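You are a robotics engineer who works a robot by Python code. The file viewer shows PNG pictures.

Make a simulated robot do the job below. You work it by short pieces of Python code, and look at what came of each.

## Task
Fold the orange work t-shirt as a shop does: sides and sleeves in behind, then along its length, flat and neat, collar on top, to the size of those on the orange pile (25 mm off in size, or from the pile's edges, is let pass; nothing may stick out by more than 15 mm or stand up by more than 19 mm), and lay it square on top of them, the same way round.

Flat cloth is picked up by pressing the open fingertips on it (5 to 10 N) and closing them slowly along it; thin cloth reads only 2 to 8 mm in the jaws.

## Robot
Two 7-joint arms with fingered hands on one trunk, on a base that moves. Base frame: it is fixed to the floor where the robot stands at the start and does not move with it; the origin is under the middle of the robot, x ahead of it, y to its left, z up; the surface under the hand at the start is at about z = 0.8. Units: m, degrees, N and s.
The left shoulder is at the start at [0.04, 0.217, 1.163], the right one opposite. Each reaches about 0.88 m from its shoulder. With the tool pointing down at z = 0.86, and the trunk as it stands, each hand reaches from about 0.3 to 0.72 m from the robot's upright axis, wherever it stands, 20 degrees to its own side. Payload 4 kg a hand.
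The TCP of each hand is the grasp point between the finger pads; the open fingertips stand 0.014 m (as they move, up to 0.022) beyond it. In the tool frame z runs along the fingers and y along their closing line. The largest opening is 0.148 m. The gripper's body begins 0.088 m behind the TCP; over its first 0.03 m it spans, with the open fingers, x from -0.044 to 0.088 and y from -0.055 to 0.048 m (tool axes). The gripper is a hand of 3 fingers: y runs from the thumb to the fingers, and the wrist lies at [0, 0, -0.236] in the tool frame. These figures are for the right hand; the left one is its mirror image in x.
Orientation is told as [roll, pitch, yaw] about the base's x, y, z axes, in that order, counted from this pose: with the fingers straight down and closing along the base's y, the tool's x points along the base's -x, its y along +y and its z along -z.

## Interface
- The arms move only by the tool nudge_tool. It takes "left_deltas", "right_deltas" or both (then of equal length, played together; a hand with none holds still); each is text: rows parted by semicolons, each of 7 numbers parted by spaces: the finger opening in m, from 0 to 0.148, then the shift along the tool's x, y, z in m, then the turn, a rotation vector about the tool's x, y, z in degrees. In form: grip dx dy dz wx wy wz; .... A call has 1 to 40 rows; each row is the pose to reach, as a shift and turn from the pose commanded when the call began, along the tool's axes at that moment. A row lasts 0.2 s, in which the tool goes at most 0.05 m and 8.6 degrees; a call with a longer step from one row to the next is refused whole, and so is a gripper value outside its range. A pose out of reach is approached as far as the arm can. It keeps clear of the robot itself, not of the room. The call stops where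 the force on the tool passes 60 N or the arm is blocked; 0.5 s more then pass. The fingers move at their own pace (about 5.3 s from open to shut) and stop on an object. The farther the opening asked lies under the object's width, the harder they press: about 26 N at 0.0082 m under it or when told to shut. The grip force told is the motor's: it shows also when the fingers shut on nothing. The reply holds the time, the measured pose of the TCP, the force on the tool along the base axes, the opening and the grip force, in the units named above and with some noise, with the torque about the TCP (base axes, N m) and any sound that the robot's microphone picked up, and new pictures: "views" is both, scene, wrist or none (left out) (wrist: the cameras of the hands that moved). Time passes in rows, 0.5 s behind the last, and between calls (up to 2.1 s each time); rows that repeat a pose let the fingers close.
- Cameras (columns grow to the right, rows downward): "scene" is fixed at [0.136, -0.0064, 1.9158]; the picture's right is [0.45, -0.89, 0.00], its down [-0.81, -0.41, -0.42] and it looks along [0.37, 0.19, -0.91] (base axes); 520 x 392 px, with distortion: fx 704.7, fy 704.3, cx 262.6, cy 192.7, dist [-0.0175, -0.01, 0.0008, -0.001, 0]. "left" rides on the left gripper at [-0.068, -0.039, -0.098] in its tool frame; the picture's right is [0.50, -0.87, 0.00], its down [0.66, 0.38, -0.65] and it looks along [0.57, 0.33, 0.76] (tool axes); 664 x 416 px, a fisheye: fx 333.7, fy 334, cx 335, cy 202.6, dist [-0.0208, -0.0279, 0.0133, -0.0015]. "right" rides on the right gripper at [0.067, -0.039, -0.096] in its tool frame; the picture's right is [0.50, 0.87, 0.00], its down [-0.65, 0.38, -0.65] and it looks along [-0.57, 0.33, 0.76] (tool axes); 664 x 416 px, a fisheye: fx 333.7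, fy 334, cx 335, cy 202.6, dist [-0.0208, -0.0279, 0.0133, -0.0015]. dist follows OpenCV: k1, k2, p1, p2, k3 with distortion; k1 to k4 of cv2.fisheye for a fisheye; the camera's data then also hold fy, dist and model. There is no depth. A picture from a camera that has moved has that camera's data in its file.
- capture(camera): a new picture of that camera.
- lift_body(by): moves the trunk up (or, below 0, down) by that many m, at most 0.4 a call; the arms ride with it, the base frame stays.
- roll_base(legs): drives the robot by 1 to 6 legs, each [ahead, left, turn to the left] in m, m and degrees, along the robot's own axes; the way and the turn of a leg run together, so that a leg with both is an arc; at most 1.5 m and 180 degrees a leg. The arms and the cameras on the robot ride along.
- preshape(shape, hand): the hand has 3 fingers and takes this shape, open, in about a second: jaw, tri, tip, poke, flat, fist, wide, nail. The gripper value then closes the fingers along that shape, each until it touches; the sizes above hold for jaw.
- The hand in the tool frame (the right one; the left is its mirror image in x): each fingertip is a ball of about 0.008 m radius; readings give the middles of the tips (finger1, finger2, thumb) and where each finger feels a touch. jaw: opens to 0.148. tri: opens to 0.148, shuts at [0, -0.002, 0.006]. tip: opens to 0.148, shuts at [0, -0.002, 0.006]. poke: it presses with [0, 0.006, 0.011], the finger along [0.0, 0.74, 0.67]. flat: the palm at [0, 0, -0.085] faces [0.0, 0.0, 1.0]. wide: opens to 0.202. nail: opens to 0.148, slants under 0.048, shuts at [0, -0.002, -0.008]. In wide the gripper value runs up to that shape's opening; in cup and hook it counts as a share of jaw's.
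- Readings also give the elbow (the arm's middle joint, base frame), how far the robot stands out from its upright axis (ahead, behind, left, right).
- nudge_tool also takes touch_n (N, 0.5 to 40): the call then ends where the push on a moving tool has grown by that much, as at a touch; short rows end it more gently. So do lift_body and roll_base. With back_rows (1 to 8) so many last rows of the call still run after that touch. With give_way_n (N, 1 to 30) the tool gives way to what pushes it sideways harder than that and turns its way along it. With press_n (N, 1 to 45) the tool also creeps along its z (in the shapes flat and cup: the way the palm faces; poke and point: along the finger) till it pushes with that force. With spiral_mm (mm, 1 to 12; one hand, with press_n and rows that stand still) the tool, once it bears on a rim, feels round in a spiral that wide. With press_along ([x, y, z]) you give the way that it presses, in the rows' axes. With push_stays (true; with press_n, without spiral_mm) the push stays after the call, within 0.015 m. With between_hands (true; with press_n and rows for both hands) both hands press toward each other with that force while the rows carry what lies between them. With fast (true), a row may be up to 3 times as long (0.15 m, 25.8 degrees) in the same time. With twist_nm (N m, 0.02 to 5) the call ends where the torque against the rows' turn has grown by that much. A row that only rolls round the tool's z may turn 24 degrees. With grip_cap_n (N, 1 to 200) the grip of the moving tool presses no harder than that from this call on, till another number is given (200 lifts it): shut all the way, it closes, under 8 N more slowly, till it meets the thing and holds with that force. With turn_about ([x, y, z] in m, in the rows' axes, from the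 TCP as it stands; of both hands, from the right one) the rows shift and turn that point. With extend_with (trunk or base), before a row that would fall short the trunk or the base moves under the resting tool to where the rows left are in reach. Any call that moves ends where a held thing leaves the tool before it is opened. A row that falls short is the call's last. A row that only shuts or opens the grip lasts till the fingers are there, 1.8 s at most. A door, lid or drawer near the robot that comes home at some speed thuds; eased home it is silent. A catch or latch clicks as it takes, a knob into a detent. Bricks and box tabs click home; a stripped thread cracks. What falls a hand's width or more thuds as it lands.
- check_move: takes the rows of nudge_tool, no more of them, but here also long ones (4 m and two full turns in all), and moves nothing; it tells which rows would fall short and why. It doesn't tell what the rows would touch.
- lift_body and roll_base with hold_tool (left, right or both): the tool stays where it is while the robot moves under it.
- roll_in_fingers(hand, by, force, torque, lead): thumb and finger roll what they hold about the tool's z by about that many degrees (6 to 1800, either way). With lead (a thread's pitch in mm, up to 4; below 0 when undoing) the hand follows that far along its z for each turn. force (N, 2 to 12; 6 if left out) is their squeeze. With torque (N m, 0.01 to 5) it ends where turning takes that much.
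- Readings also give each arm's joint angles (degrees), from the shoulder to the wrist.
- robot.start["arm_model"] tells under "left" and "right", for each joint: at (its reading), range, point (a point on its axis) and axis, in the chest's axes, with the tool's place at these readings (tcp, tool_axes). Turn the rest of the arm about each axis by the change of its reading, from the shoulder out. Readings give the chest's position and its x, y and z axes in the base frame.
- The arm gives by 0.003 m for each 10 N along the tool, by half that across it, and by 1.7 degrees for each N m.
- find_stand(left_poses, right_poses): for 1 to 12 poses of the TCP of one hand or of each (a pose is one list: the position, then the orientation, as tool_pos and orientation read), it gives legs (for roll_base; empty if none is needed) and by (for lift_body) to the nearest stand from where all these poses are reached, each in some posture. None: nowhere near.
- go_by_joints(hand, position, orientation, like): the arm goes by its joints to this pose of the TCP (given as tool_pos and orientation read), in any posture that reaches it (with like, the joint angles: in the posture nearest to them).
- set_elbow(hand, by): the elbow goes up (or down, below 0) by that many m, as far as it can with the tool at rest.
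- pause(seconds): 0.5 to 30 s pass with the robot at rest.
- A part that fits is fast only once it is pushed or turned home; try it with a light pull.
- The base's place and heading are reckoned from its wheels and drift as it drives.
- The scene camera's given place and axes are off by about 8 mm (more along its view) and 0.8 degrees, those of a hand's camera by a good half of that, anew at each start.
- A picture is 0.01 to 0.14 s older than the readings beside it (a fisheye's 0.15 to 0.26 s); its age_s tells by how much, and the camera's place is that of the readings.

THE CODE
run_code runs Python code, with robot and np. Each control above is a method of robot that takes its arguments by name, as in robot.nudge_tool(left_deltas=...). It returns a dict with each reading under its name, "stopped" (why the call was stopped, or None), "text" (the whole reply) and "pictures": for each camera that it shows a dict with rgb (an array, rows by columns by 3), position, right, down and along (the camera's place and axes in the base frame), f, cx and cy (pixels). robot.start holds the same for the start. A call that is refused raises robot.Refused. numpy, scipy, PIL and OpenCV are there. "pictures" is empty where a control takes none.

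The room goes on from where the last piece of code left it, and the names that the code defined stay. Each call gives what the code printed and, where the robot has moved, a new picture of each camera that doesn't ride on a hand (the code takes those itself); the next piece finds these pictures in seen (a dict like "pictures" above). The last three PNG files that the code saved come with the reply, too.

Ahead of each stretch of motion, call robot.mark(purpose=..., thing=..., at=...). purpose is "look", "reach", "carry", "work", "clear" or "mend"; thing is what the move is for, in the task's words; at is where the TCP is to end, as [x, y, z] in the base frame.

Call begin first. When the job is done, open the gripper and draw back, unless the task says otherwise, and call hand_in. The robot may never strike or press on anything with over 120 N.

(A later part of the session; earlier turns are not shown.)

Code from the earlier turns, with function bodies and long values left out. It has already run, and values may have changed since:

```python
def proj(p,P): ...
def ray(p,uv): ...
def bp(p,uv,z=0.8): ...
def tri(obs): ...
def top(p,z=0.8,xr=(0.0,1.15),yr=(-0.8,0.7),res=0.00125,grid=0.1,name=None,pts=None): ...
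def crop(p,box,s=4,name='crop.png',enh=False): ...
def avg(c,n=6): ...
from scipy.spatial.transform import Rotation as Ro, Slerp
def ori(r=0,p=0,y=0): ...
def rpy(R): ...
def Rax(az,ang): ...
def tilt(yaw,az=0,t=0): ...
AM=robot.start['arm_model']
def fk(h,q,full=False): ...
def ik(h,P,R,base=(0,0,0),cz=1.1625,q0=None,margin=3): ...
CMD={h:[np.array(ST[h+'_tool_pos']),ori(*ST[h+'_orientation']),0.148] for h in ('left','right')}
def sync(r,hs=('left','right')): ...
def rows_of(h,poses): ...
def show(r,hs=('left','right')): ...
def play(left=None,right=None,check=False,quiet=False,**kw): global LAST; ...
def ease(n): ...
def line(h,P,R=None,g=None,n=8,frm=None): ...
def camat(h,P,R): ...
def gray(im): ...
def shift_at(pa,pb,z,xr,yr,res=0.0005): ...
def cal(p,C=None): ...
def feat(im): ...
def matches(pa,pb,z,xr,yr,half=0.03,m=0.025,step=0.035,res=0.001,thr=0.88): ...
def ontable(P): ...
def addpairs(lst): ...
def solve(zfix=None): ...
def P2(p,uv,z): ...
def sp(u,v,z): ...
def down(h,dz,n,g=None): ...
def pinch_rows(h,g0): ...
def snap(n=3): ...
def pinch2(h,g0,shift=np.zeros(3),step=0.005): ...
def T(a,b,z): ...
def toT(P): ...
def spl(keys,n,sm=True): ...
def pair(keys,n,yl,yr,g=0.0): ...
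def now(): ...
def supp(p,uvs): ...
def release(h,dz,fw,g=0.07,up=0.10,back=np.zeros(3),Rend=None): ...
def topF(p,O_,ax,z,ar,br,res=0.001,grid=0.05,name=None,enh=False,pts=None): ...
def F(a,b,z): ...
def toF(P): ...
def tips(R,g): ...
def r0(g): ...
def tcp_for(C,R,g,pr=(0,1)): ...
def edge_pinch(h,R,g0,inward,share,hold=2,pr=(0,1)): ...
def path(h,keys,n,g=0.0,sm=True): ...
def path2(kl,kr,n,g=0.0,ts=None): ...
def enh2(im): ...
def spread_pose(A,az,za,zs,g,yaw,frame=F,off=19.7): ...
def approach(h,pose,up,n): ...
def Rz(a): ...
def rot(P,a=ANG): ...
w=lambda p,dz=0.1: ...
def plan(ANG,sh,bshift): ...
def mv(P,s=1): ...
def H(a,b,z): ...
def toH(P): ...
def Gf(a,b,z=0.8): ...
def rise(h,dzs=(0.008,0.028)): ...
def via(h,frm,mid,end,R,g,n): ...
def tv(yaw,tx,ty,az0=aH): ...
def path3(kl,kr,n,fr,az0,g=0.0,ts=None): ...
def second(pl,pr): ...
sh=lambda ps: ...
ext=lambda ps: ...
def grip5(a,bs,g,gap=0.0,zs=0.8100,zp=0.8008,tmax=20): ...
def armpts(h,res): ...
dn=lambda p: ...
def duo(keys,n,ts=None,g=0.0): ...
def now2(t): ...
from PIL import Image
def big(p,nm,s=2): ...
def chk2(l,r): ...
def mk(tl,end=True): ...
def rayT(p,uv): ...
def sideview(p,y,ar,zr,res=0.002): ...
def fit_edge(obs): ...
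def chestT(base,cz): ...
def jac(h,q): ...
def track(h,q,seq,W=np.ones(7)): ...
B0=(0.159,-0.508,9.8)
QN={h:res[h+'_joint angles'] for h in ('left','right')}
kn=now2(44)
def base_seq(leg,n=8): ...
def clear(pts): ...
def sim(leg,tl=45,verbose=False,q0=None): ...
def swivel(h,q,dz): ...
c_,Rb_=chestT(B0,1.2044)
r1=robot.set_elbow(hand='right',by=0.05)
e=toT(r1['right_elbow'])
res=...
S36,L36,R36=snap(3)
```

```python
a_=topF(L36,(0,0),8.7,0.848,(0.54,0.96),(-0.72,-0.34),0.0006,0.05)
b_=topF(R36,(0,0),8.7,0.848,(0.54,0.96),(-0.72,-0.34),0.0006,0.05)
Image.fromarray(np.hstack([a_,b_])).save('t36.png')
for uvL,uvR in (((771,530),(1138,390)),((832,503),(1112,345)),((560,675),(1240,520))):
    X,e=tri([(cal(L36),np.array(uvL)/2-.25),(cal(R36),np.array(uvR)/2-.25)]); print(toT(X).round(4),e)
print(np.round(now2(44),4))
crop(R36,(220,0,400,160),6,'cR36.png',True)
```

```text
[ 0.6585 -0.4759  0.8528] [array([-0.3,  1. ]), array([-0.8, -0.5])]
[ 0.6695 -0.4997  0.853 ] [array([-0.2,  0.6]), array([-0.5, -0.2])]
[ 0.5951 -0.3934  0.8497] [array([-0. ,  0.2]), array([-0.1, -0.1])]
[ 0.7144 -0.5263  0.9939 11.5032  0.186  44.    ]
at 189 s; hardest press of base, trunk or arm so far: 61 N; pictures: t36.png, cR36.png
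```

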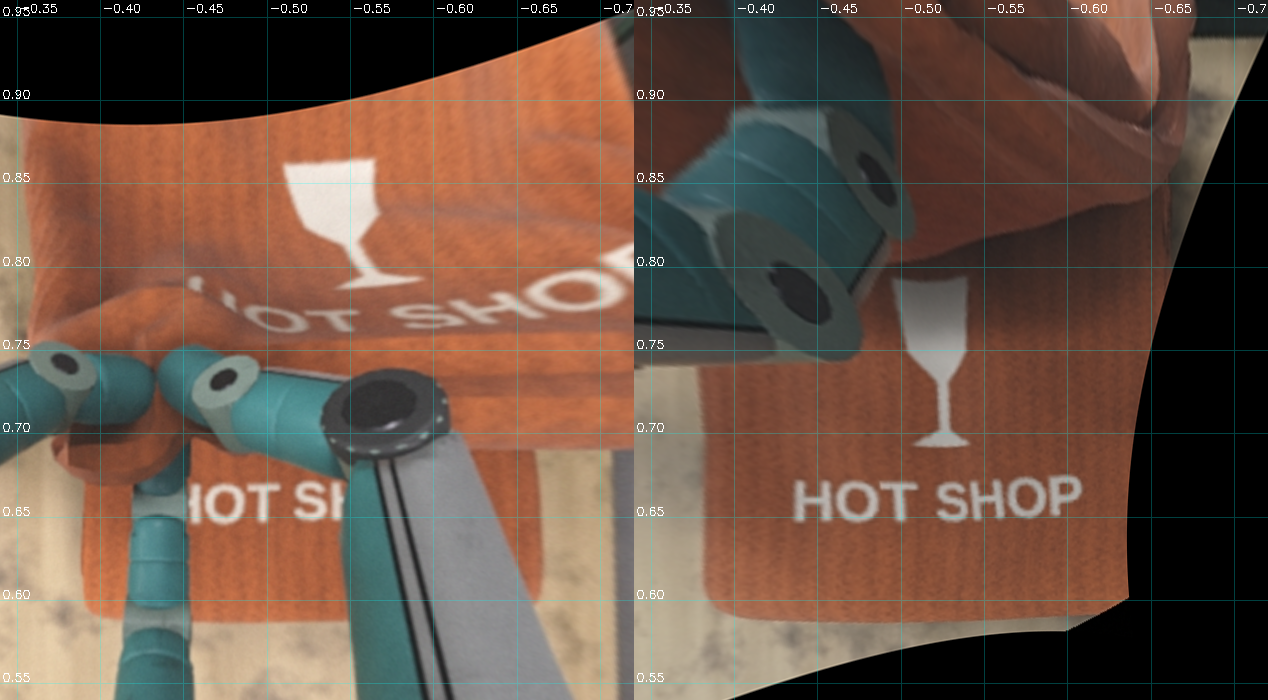

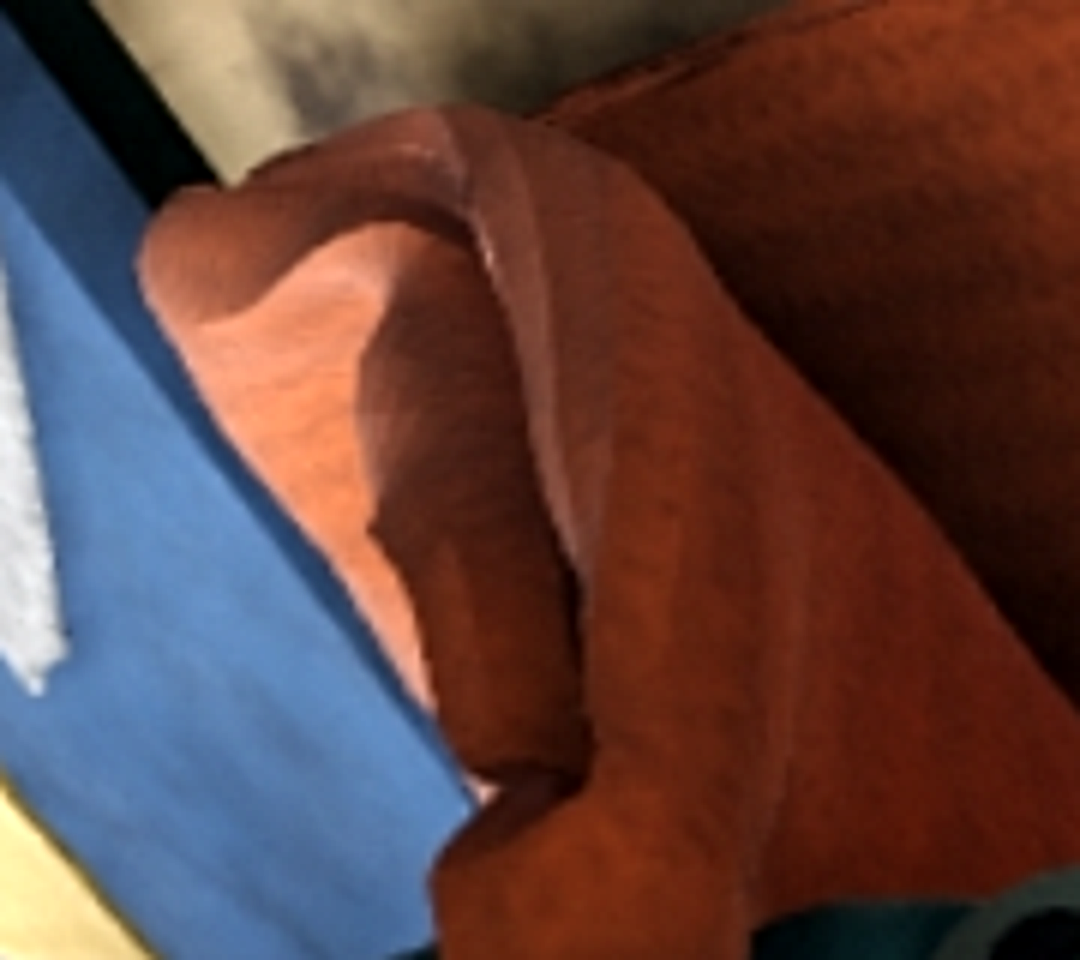

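```python
B0=(0.055,-0.2537,-11.8); QN={h:res[h+'_joint angles'] for h in ('left','right')}
kn=now2(44)
def mk2(tl): return [kn,[0.680,-0.526,0.952,10.3,0.187,(44+tl)/2],[0.645,-0.526,0.906,9.7,0.187,tl],[0.628,-0.526,0.886,9.7,0.187,tl]]
for tl in (44,42,40,38,36):
    ks=mk2(tl)+[[0.612,-0.526,0.873,9.7,0.187,tl],[0.56,-0.526,0.91,9.7,0.187,tl]]
    l,r=duo(ks,20); t_=chk2(l,r)
    o=track('right',QN['right'],[(P,R,B0,1.205) for P,R,g_ in r])
    print(tl,t_[:150],'clear',round(min(clear(x[1]) for x in o),3))
    if 'every row is in reach' in t_: break
TL=tl
if 'every row is in reach' in t_ and min(clear(x[1]) for x in o)>0.085:
    keys=mk2(TL); l,r=duo(keys,12)
    robot.mark(purpose='carry',thing='folded orange work t-shirt, laid onto the orange pile',at=[float(x) for x in T(*keys[-1][:3])])
    res=play(l,r); print('elbow T',toT(res['right_elbow']).round(3))
    S37,L37,R37=snap(3); big(L37,'L37'); big(R37,'R37')
```

```text
44 every row is in reach clear 0.076
at 189 s; hardest press of base, trunk or arm so far: 61 N; pictures: scene
```

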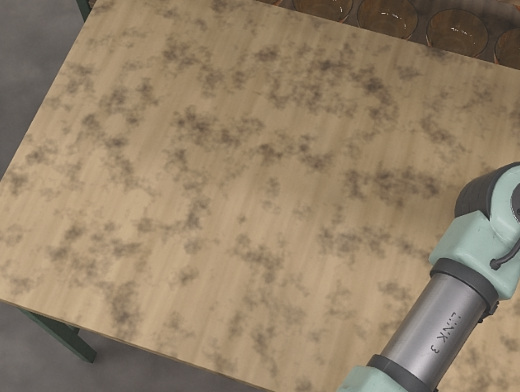

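```python
print([round(float(clear(x[1])),3) for x in o]); print(o[-1][1][3].round(3))
keys=mk2(TL); l,r=duo(keys,12)
o=track('right',QN['right'],[(P,R,B0,1.205) for P,R,g_ in r]); cl=min(clear(x[1]) for x in o); print(cl,o[-1][1][3].round(3))
if cl>0.10:
    robot.mark(purpose='carry',thing='folded orange work t-shirt, laid onto the orange pile',at=[float(x) for x in T(*keys[-1][:3])])
    res=play(l,r); print('elbow T',toT(res['right_elbow']).round(3))
    S37,L37,R37=snap(3); big(L37,'L37'); big(R37,'R37')
```

```text
[0.169, 0.167, 0.163, 0.158, 0.153, 0.147, 0.142, 0.137, 0.131, 0.127, 0.122, 0.117, 0.112, 0.106, 0.099, 0.094, 0.088, 0.083, 0.079, 0.076]
[ 0.19  -0.774  1.188]
0.11713193743236727 [ 0.237 -0.733  1.171]
t 192.5 stopped None
left [0.6859, -0.3334, 0.8864] [-26.0, -37.2, 48.6] F [1.0, 0.5, -0.2] gap 0.0196 gf 25.7 q [91.5, 5.5, -121.0, 87.9, -158.9, 91.5, 33.5]
   tips [[-0.0058, 0.0012, 0.0008], [0.0121, 0.0031, 0.0027], [0.0002, -0.0116, 0.0036]] elbow [0.502, -0.118, 1.199]
right [0.7167, -0.5175, 0.8861] [-26.0, -37.1, 48.7] F [-1.5, 0.4, 0.8] gap 0.0193 gf 26.4 q [86.3, 29.1, -112.0, 83.3, -143.8, 39.9, 112.0]
   tips [[0.0113, 0.0063, 0.003], [-0.0094, 0.0027, 0.002], [0.0009, -0.0107, 0.0016]] elbow [0.343, -0.694, 1.172]
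base [0.055, -0.2537, -11.8] chest [0.0632, -0.2572, 1.2041]
   left joints allow a turn about the tool's z of [230.0, -140.0]
   right joints allow a turn about the tool's z of [110.0, -330.0]
   hardest press of base, trunk or arm so far 61 N
   stops so far 1
elbow T [ 0.234 -0.738  1.172]
at 193 s; hardest press of base, trunk or arm so far: 61 N; pictures: scene, L37.png, R37.png
```

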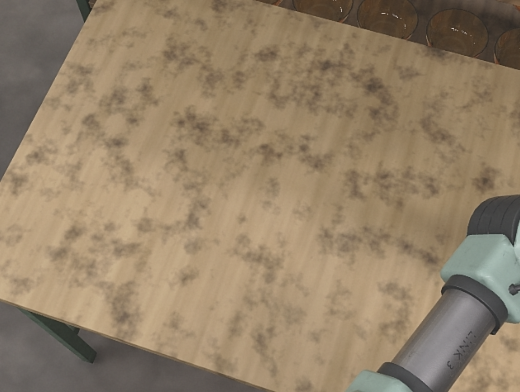

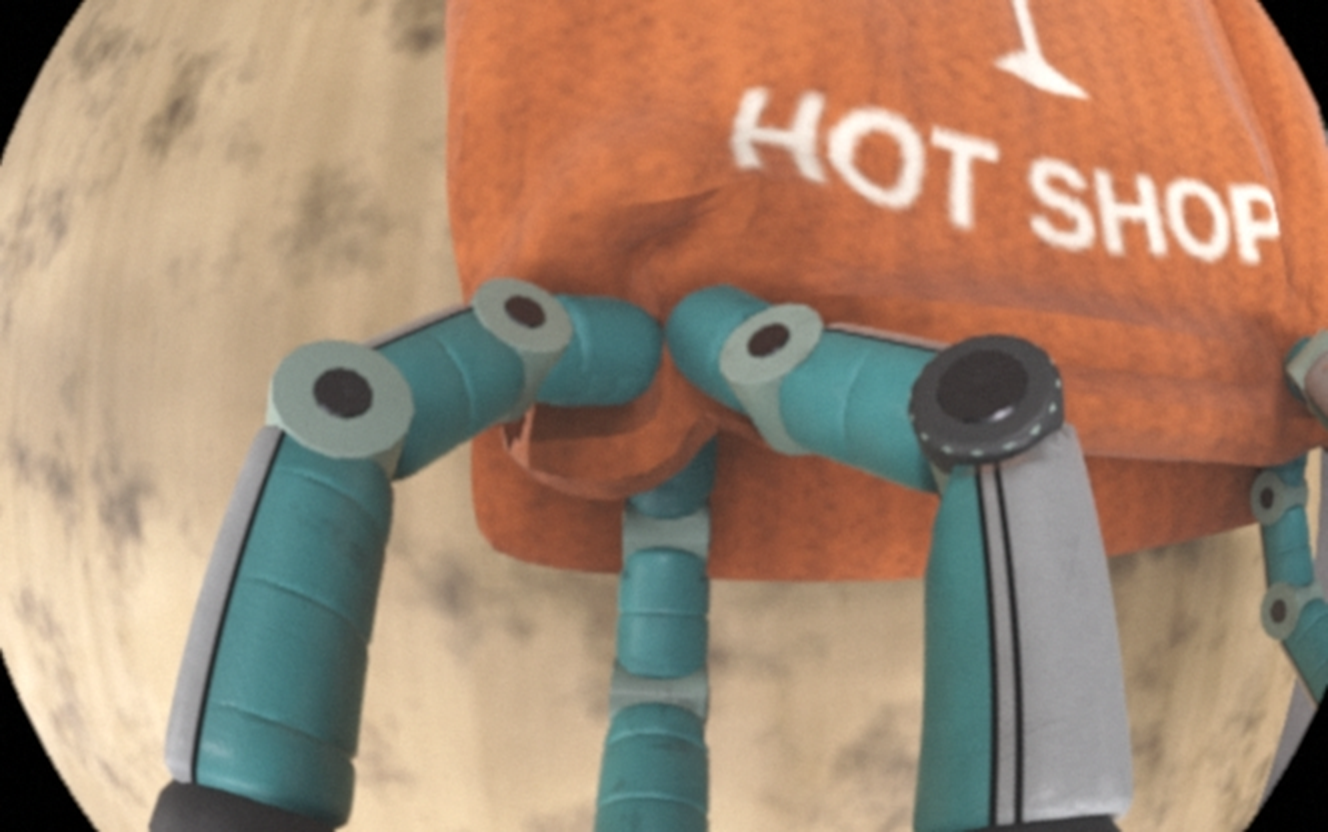

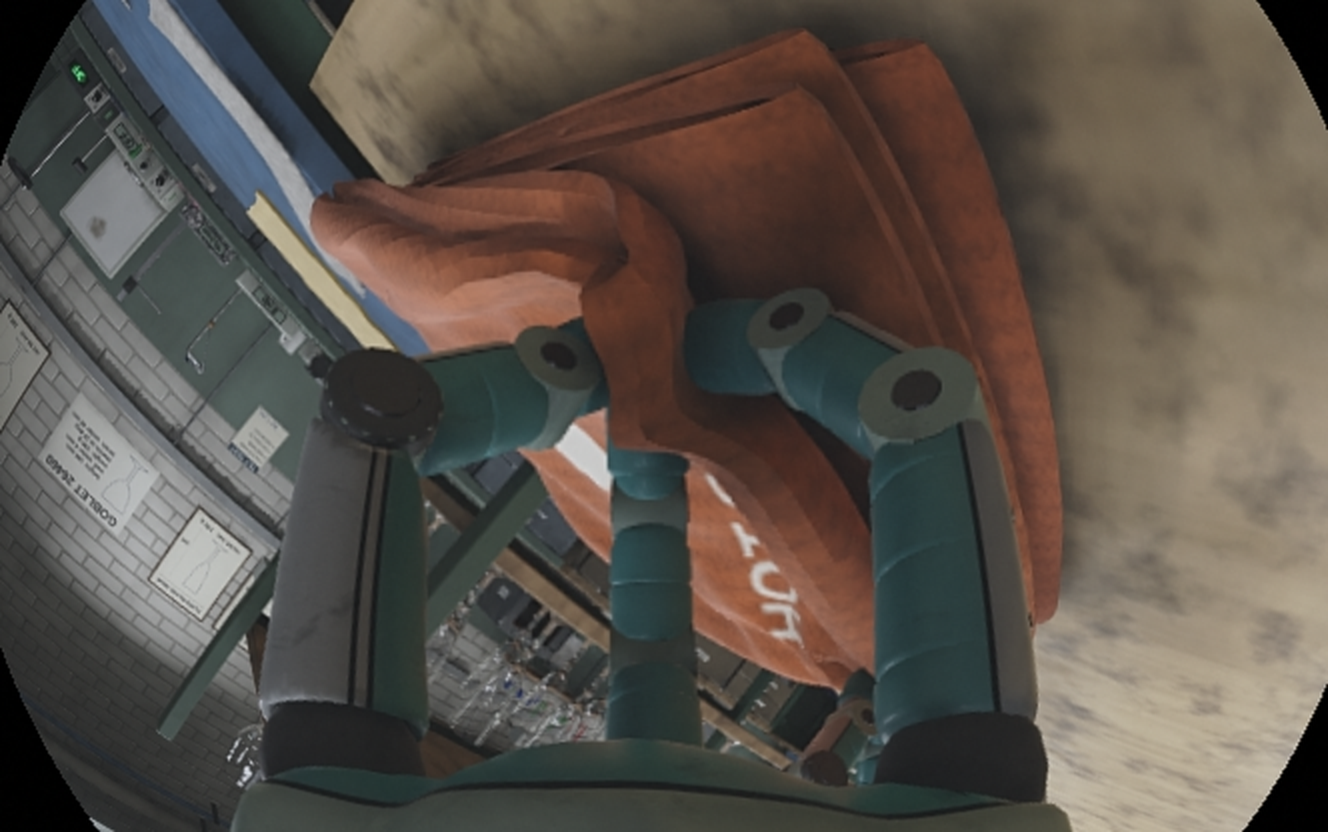

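```python
a_=topF(L37,(0,0),8.7,0.862,(0.54,0.98),(-0.72,-0.34),0.0006,0.05)
b_=topF(R37,(0,0),8.7,0.862,(0.54,0.98),(-0.72,-0.34),0.0006,0.05)
Image.fromarray(np.hstack([a_,b_])).save('t37.png')
for z in (0.852,0.86,0.87):
    print(z,'L edge',[toT(P2(L37,uv,z))[:2].round(3).tolist() for uv in ((447,10),(447,150),(460,270),(472,480),(490,545),(800,581))])
    print(z,'R edge',[toT(P2(R37,uv,z))[:2].round(3).tolist() for uv in ((590,172),(480,176),(410,187),(370,180),(335,186),(312,205),(560,168),(800,88))])
for uvL,uvR in (((752,128),(790,635)),((872,158),(772,582)),((765,90),(770,640))):
    X,e=tri([(cal(L37),np.array(uvL)/2-.25),(cal(R37),np.array(uvR)/2-.25)]); print(toT(X).round(4),e)
crop(R37,(140,0,480,200),4,'cR37.png',True)
```

```text
0.852 L edge [[0.737, -0.37], [0.69, -0.378], [0.658, -0.385], [0.609, -0.39], [0.594, -0.395], [0.587, -0.466]]
0.852 R edge [[0.663, -0.654], [0.722, -0.66], [0.791, -0.665], [0.835, -0.675], [0.908, -0.682], [1.017, -0.68], [0.674, -0.657], [0.592, -0.664]]
0.86 L edge [[0.731, -0.374], [0.687, -0.381], [0.656, -0.388], [0.61, -0.393], [0.595, -0.397], [0.589, -0.465]]
0.86 R edge [[0.648, -0.658], [0.701, -0.664], [0.763, -0.668], [0.803, -0.678], [0.868, -0.684], [0.966, -0.682], [0.659, -0.661], [0.585, -0.667]]
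0.87 L edge [[0.723, -0.378], [0.682, -0.385], [0.654, -0.391], [0.61, -0.396], [0.597, -0.4], [0.591, -0.463]]
0.87 R edge [[0.63, -0.664], [0.675, -0.669], [0.728, -0.672], [0.762, -0.68], [0.818, -0.685], [0.901, -0.684], [0.639, -0.666], [0.577, -0.671]]
[ 0.6792 -0.4503  0.8846] [array([ 0.2, -0.4]), array([0.2, 0. ])]
[ 0.6816 -0.4787  0.8735] [array([ 2.1, -3.5]), array([2.2, 0.2])]
[ 0.6847 -0.4523  0.891 ] [array([ 0.5, -0.9]), array([0.4, 0. ])]
at 193 s; hardest press of base, trunk or arm so far: 61 N; pictures: t37.png, cR37.png
```

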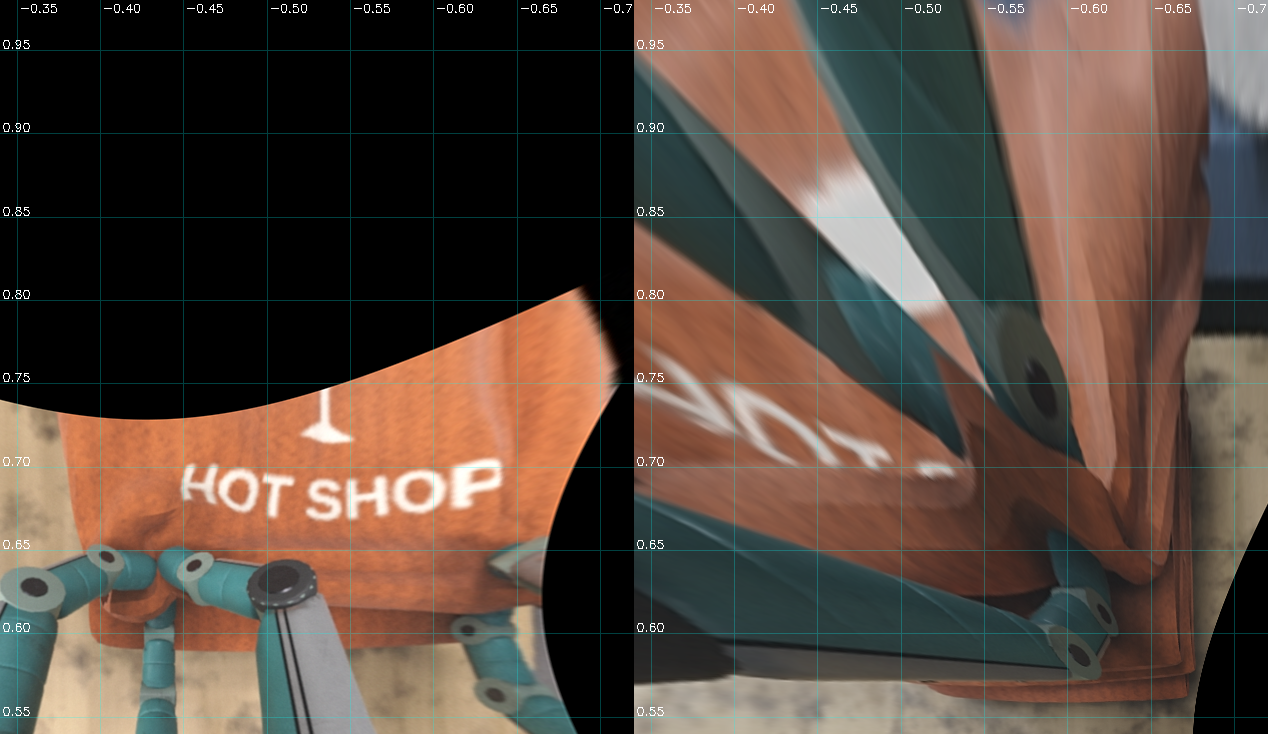

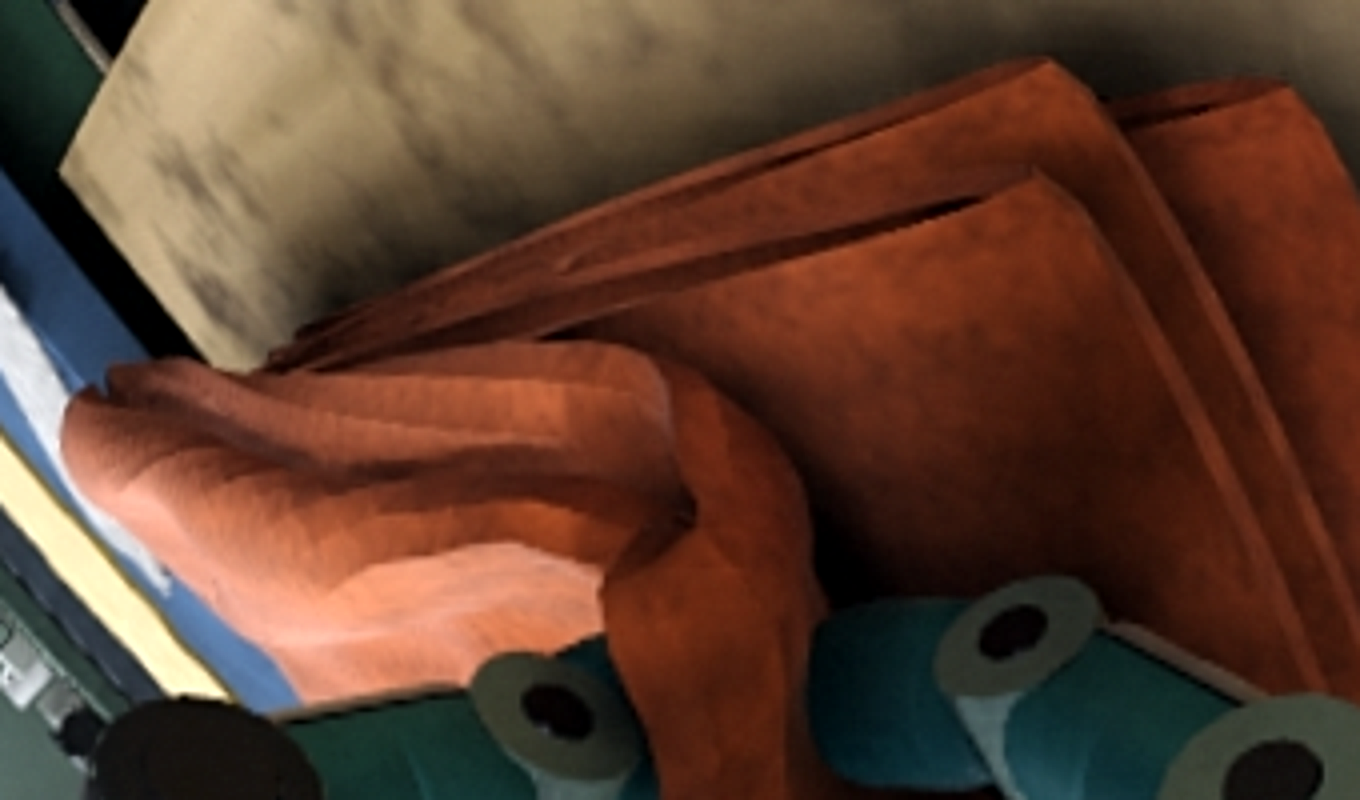

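```python
QN={h:res[h+'_joint angles'] for h in ('left','right')}
kn=now2(44)
kA=[0.609,-0.524,0.874,9.9,0.188,44]
lA,rA=duo([kn,kA],5)
kB=[0.601,-0.524,0.892,9.9,0.188,44]
lB,rB=duo([kA,kB],8)
gs=np.linspace(0.026,0.06,8)
def lin(kA,kB,n):
    L_=[];R_=[]
    for s in np.linspace(0,1,n+1)[1:]:
        cx,cy,z,az,sp,t=np.array(kA)+(np.array(kB)-np.array(kA))*s
        lf=Rz(az)@[0,1.,0]; R=tilt(az+30,az,t); C=T(cx,cy,z); L_.append((C+lf*sp/2,R)); R_.append((C-lf*sp/2,R))
    return L_,R_
a_,b_=lin(kA,kB,8)
lB=[(P,R,g_) for (P,R),g_ in zip(a_,gs)]; rB=[(P,R,g_) for (P,R),g_ in zip(b_,gs)]
kE=[0.665,-0.522,1.10,9.9,0.19,46]
lC,rC=duo([kB,[0.586,-0.524,0.900,9.9,0.188,42],[0.590,-0.523,0.95,9.9,0.188,38],[0.62,-0.522,1.03,9.9,0.19,41],kE],15,g=0.085)
print(chk2(lA+lB+lC,rA+rB+rC))
o=track('right',QN['right'],[(P,R,B0,1.205) for P,R,g_ in rA+rB+rC]); cls=[round(float(clear(x[1])),3) for x in o]; print(cls)
```

```text
every row is in reach
[0.116, 0.113, 0.111, 0.109, 0.107, 0.106, 0.105, 0.104, 0.103, 0.103, 0.102, 0.101, 0.1, 0.096, 0.094, 0.097, 0.103, 0.11, 0.115, 0.123, 0.13, 0.137, 0.144, 0.151, 0.156, 0.161, 0.165, 0.168]
at 196 s; hardest press of base, trunk or arm so far: 61 N; pictures: scene
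```

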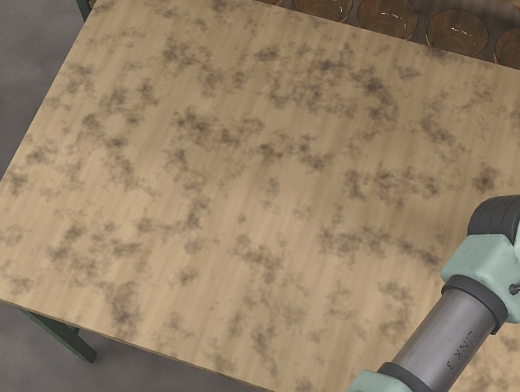

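```python
robot.mark(purpose='carry',thing='folded orange work t-shirt, fold edge to the near edge of the pile',at=[float(x) for x in T(*kA[:3])])
res=play(lA,rA); print('elbow T',toT(res['right_elbow']).round(3))
S38,L38,R38=snap(2)
if not res['stopped']:
    robot.mark(purpose='clear',thing='folded orange work t-shirt',at=[float(x) for x in T(*kE[:3])])
    res=play(lB+lC,rB+rC); print('elbow T',toT(res['right_elbow']).round(3))
    S39,L39,R39=snap(4); big(L39,'L39'); big(R39,'R39')
    a_=topF(L39,(0,0),8.7,0.864,(0.54,0.98),(-0.72,-0.34),0.0006,0.05)
    b_=topF(R39,(0,0),8.7,0.864,(0.54,0.98),(-0.72,-0.34),0.0006,0.05)
    Image.fromarray(np.hstack([a_,b_])).save('t39.png')
```

```text
t 197.1 stopped None
left [0.6668, -0.3345, 0.8757] [-26.1, -37.3, 48.7] F [2.2, 0.4, 2.9] gap 0.0193 gf 25.9 q [90.8, 4.8, -122.1, 90.7, -160.8, 93.6, 36.3]
   tips [[-0.0058, 0.0012, 0.0008], [0.0128, 0.0026, 0.0031], [0.0002, -0.0116, 0.0036]] elbow [0.501, -0.123, 1.194]
right [0.6983, -0.5183, 0.8766] [-26.2, -37.1, 48.9] F [-0.7, 0.0, 5.2] gap 0.0193 gf 26.2 q [84.5, 31.3, -110.9, 87.4, -149.4, 42.1, 114.5]
   tips [[0.0113, 0.0063, 0.003], [-0.0094, 0.0027, 0.002], [0.0009, -0.0107, 0.0016]] elbow [0.333, -0.705, 1.163]
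base [0.055, -0.2537, -11.8] chest [0.0624, -0.257, 1.2042]
   left_touch [None, [0.0328, 0.0163, -0.003], None]
   right_touch [[0.0319, 0.0185, -0.0027], None, None]
   left joints allow a turn about the tool's z of [230.0, -140.0]
   right joints allow a turn about the tool's z of [110.0, -330.0]
   hardest press of base, trunk or arm so far 61 N
   stops so far 1
elbow T [ 0.223 -0.747  1.163]
t 203.1 stopped None
left [0.7215, -0.3229, 1.1006] [-27.2, -38.6, 49.4] F [0.2, 1.5, -0.2] gap 0.0854 gf 0.2 q [112.6, 10.1, -112.9, 87.9, -142.1, 95.6, 14.2]
   tips [[-0.0439, 0.0248, 0.006], [0.0443, 0.0247, 0.0059], [0.0001, -0.0501, 0.0064]] elbow [0.482, -0.0871, 1.335]
right [0.7533, -0.5084, 1.1004] [-27.3, -38.6, 49.7] F [-1.8, -0.9, 0.3] gap 0.0857 gf 0.0 q [107.2, 26.8, -108.9, 79.5, -114.7, 50.1, 87.9]
   tips [[0.0446, 0.0263, 0.0065], [-0.0431, 0.0247, 0.0058], [0.0001, -0.0502, 0.0066]] elbow [0.342, -0.679, 1.296]
base [0.055, -0.2537, -11.8] chest [0.0633, -0.2571, 1.2045]
   left joints allow a turn about the tool's z of [200.0, -170.0]
   right joints allow a turn about the tool's z of [120.0, -260.0]
   hardest press of base, trunk or arm so far 61 N
   stops so far 1
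elbow T [ 0.235 -0.723  1.296]
at 203 s; hardest press of base, trunk or arm so far: 61 N; pictures: scene, L39.png, R39.png, t39.png
```

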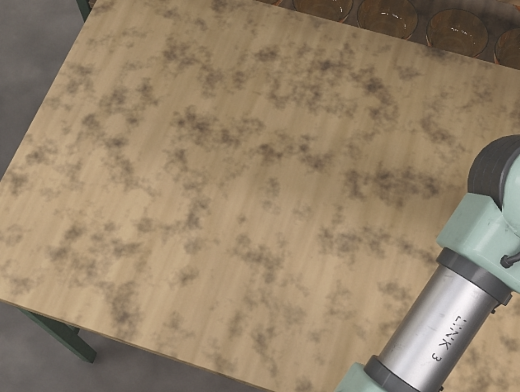

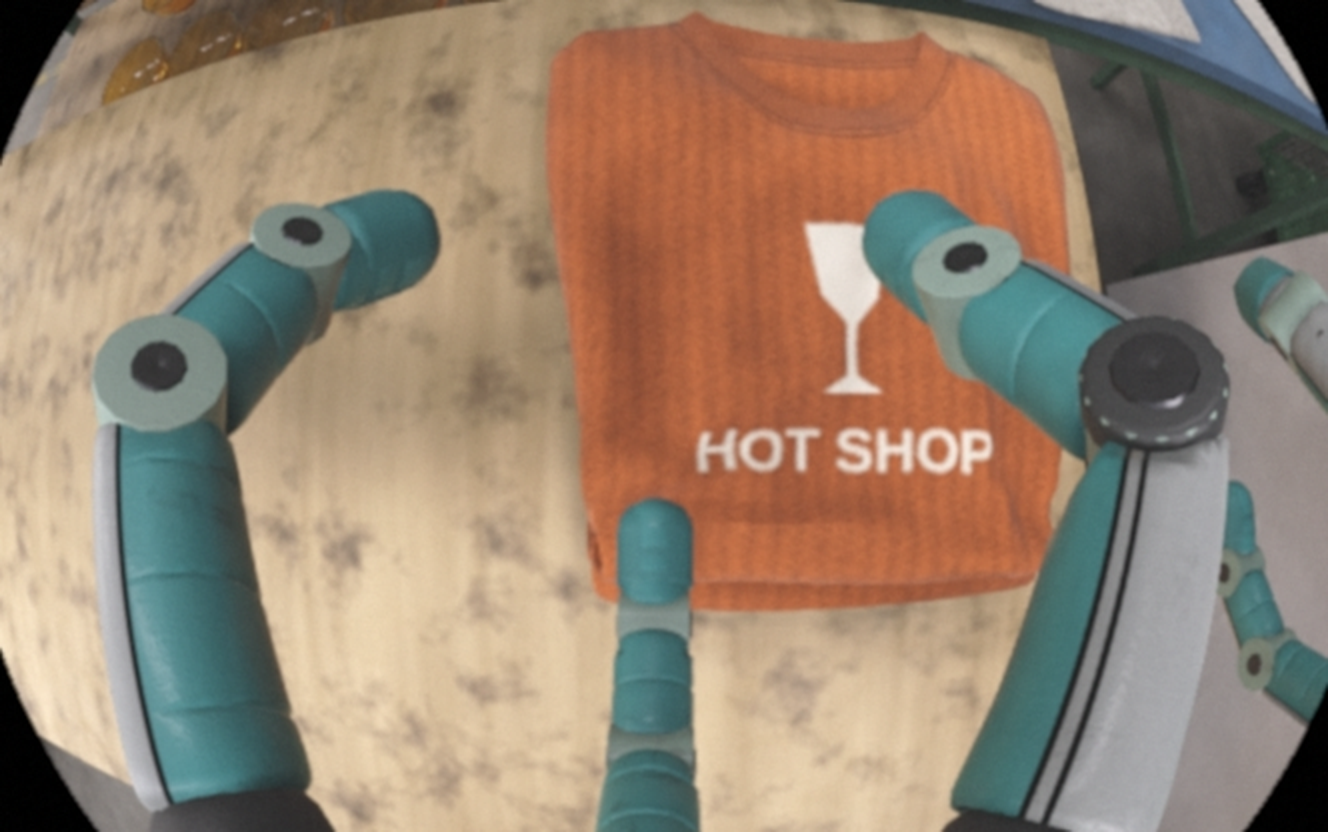

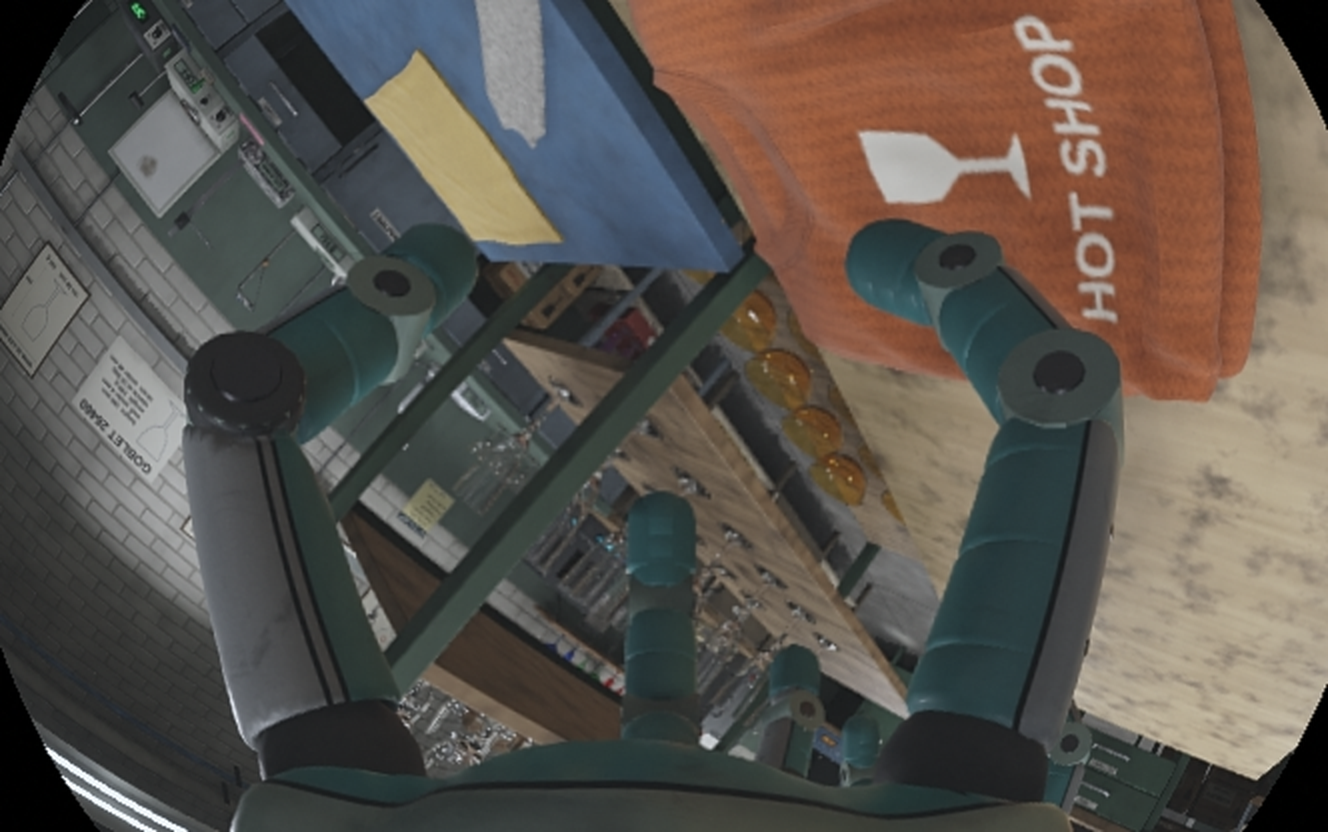

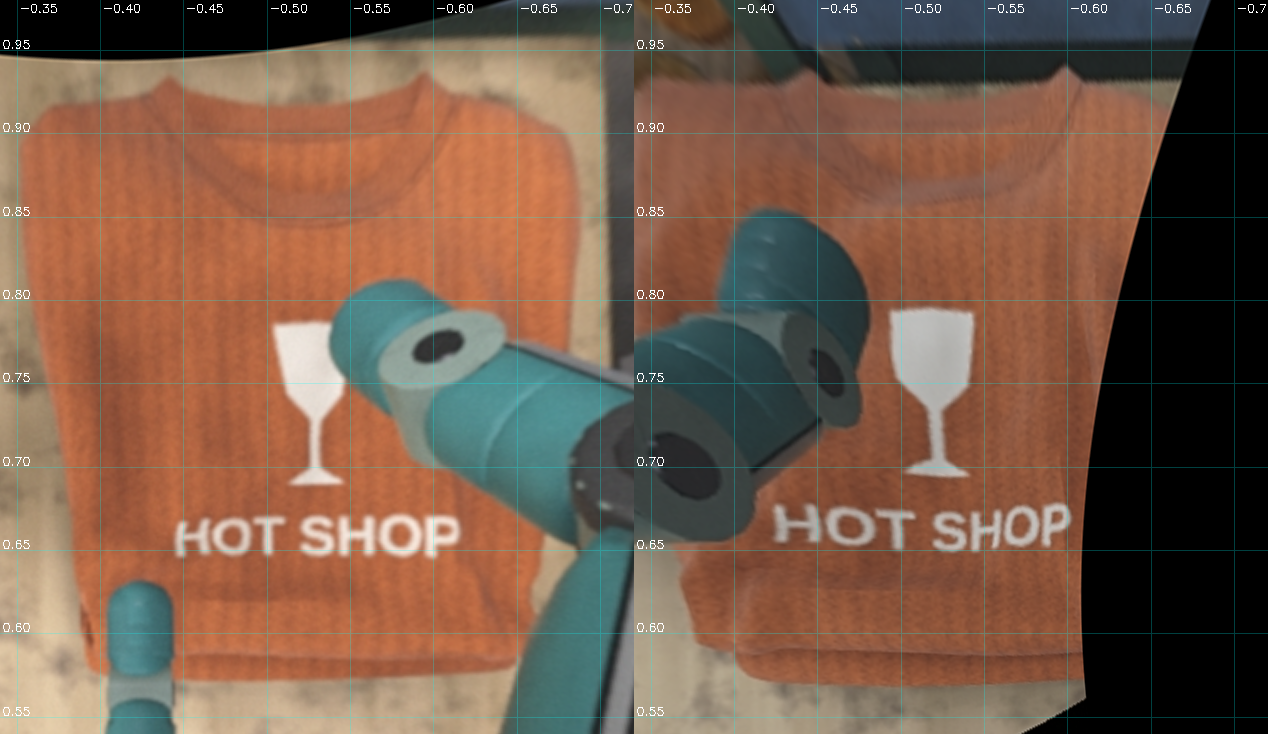

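```python
def t2(pa,ua,pb,ub,nm=''):
    X,e=tri([(cal(pa),np.array(ua)/2-.25),(cal(pb),np.array(ub)/2-.25)]); print(nm,toT(X).round(4),np.round(e,1).tolist()); return X
t2(L39,(600,590),R39,(1242,370),'band corner')
t2(L39,(697,13),R39,(757,240),'collar tip L')
t2(L39,(922,33),R39,(655,70),'collar tip R')
t2(L39,(805,222),R39,(884,204),'cup TL')
t2(L39,(824,393),R39,(1030,198),'foot L')
t2(L39,(882,393),R39,(1015,134),'foot R')
t2(L39,(697,472),R39,(1117,322),'H bottom left')
t2(L39,(757,451),R39,(1093,247),'O')
t2(L39,(935,452),R39,(1052,66),'O2')
crop(L39,(260,200,560,330),4,'c1.png',True)
crop(R39,(500,0,664,230),5,'c2.png',True)
big(L38,'L38')
```

```text
band corner [ 0.5761 -0.393   0.8466] [[-0.5, 1.5], [-1.1, -0.9]]
collar tip L [ 0.9457 -0.4431  0.8497] [[0.5, -0.8], [0.8, -0.0]]
collar tip R [ 0.9506 -0.603   0.8474] [[0.5, -0.7], [0.9, -0.1]]
cup TL [ 0.7822 -0.502   0.8779] [[0.7, -1.3], [1.4, 0.2]]
foot L [ 0.6891 -0.5107  0.8766] [[0.5, -1.2], [1.2, 0.3]]
foot R [ 0.6904 -0.5443  0.8717] [[0.5, -1.0], [1.2, 0.3]]
H bottom left [ 0.6471 -0.4447  0.8849] [[0.3, -0.7], [0.6, 0.3]]
O [ 0.6602 -0.4774  0.868 ] [[1.1, -2.6], [2.5, 1.0]]
O2 [ 0.6606 -0.5778  0.8686] [[1.1, -2.4], [3.1, 0.9]]
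at 203 s; hardest press of base, trunk or arm so far: 61 N; pictures: c1.png, c2.png, L38.png
```

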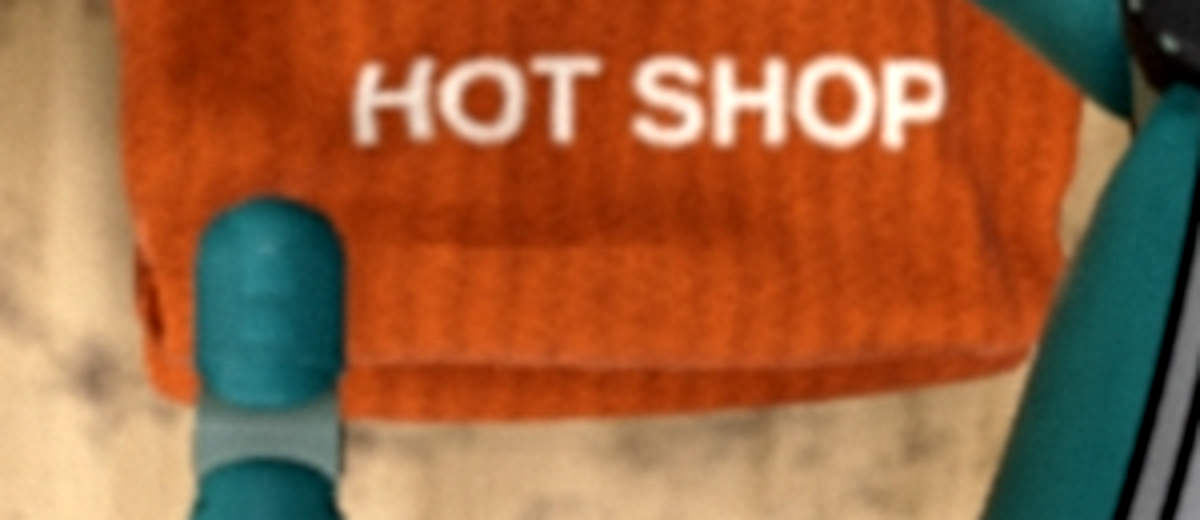

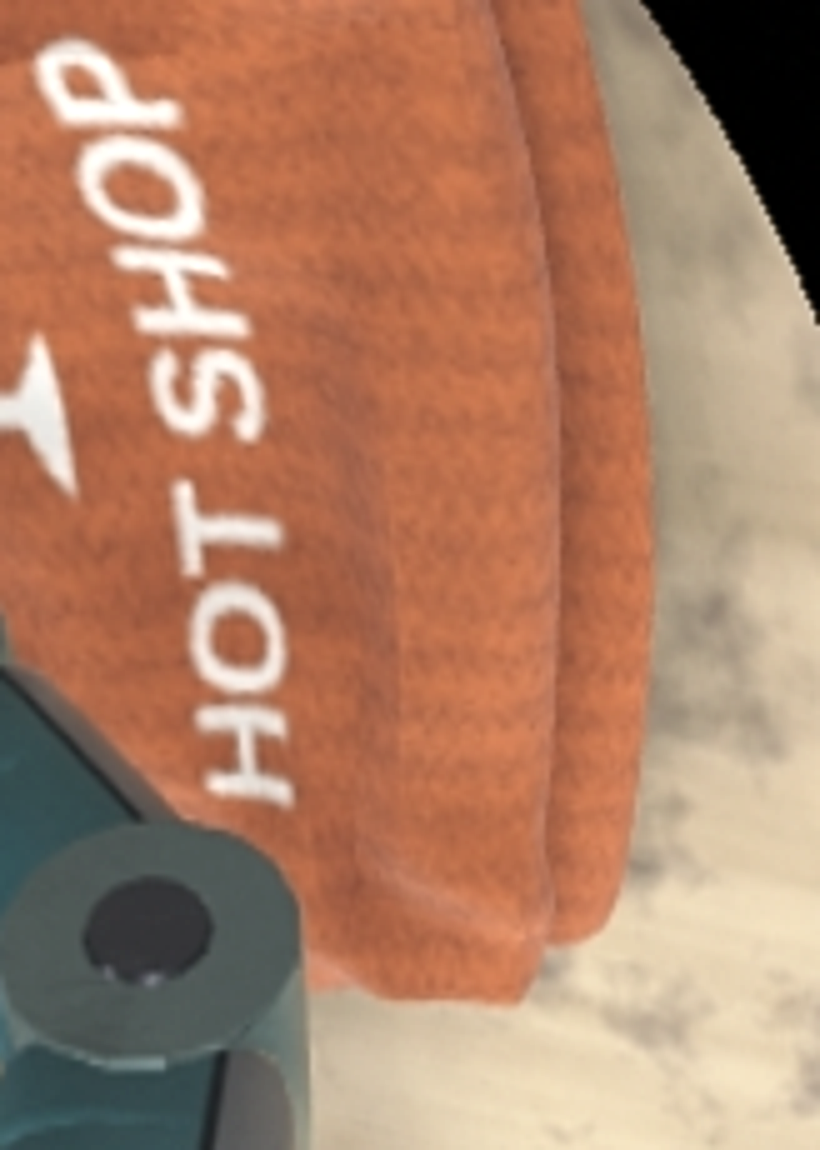

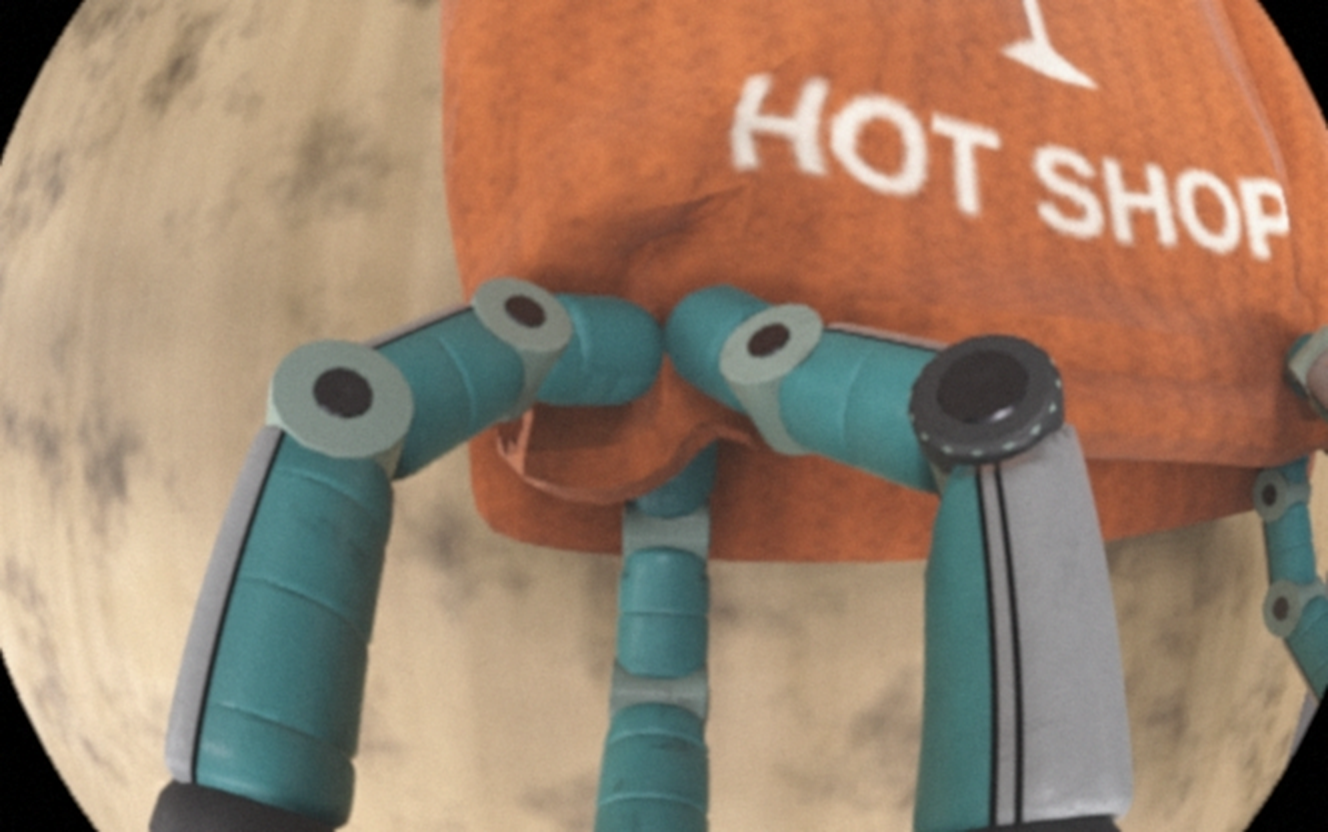

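```python
big(R38,'R38')
a_=topF(L37,(0,0),8.7,0.85,(0.50,0.72),(-0.72,-0.30),0.0005,0.02)
b_=topF(L38,(0,0),8.7,0.85,(0.50,0.72),(-0.72,-0.30),0.0005,0.02)
c_=topF(L39,(0,0),8.7,0.85,(0.50,0.72),(-0.72,-0.30),0.0005,0.02)
Image.fromarray(np.vstack([a_,b_,c_])).save('t3.png')
a_=topF(L37,(0,0),8.7,0.80,(0.40,0.72),(-0.62,-0.20),0.0007,0.05)
c_=topF(L39,(0,0),8.7,0.80,(0.40,0.72),(-0.62,-0.20),0.0007,0.05)
Image.fromarray(np.hstack([a_,c_])).save('t4.png')
```

```text
at 203 s; hardest press of base, trunk or arm so far: 61 N; pictures: R38.png, t3.png, t4.png
```

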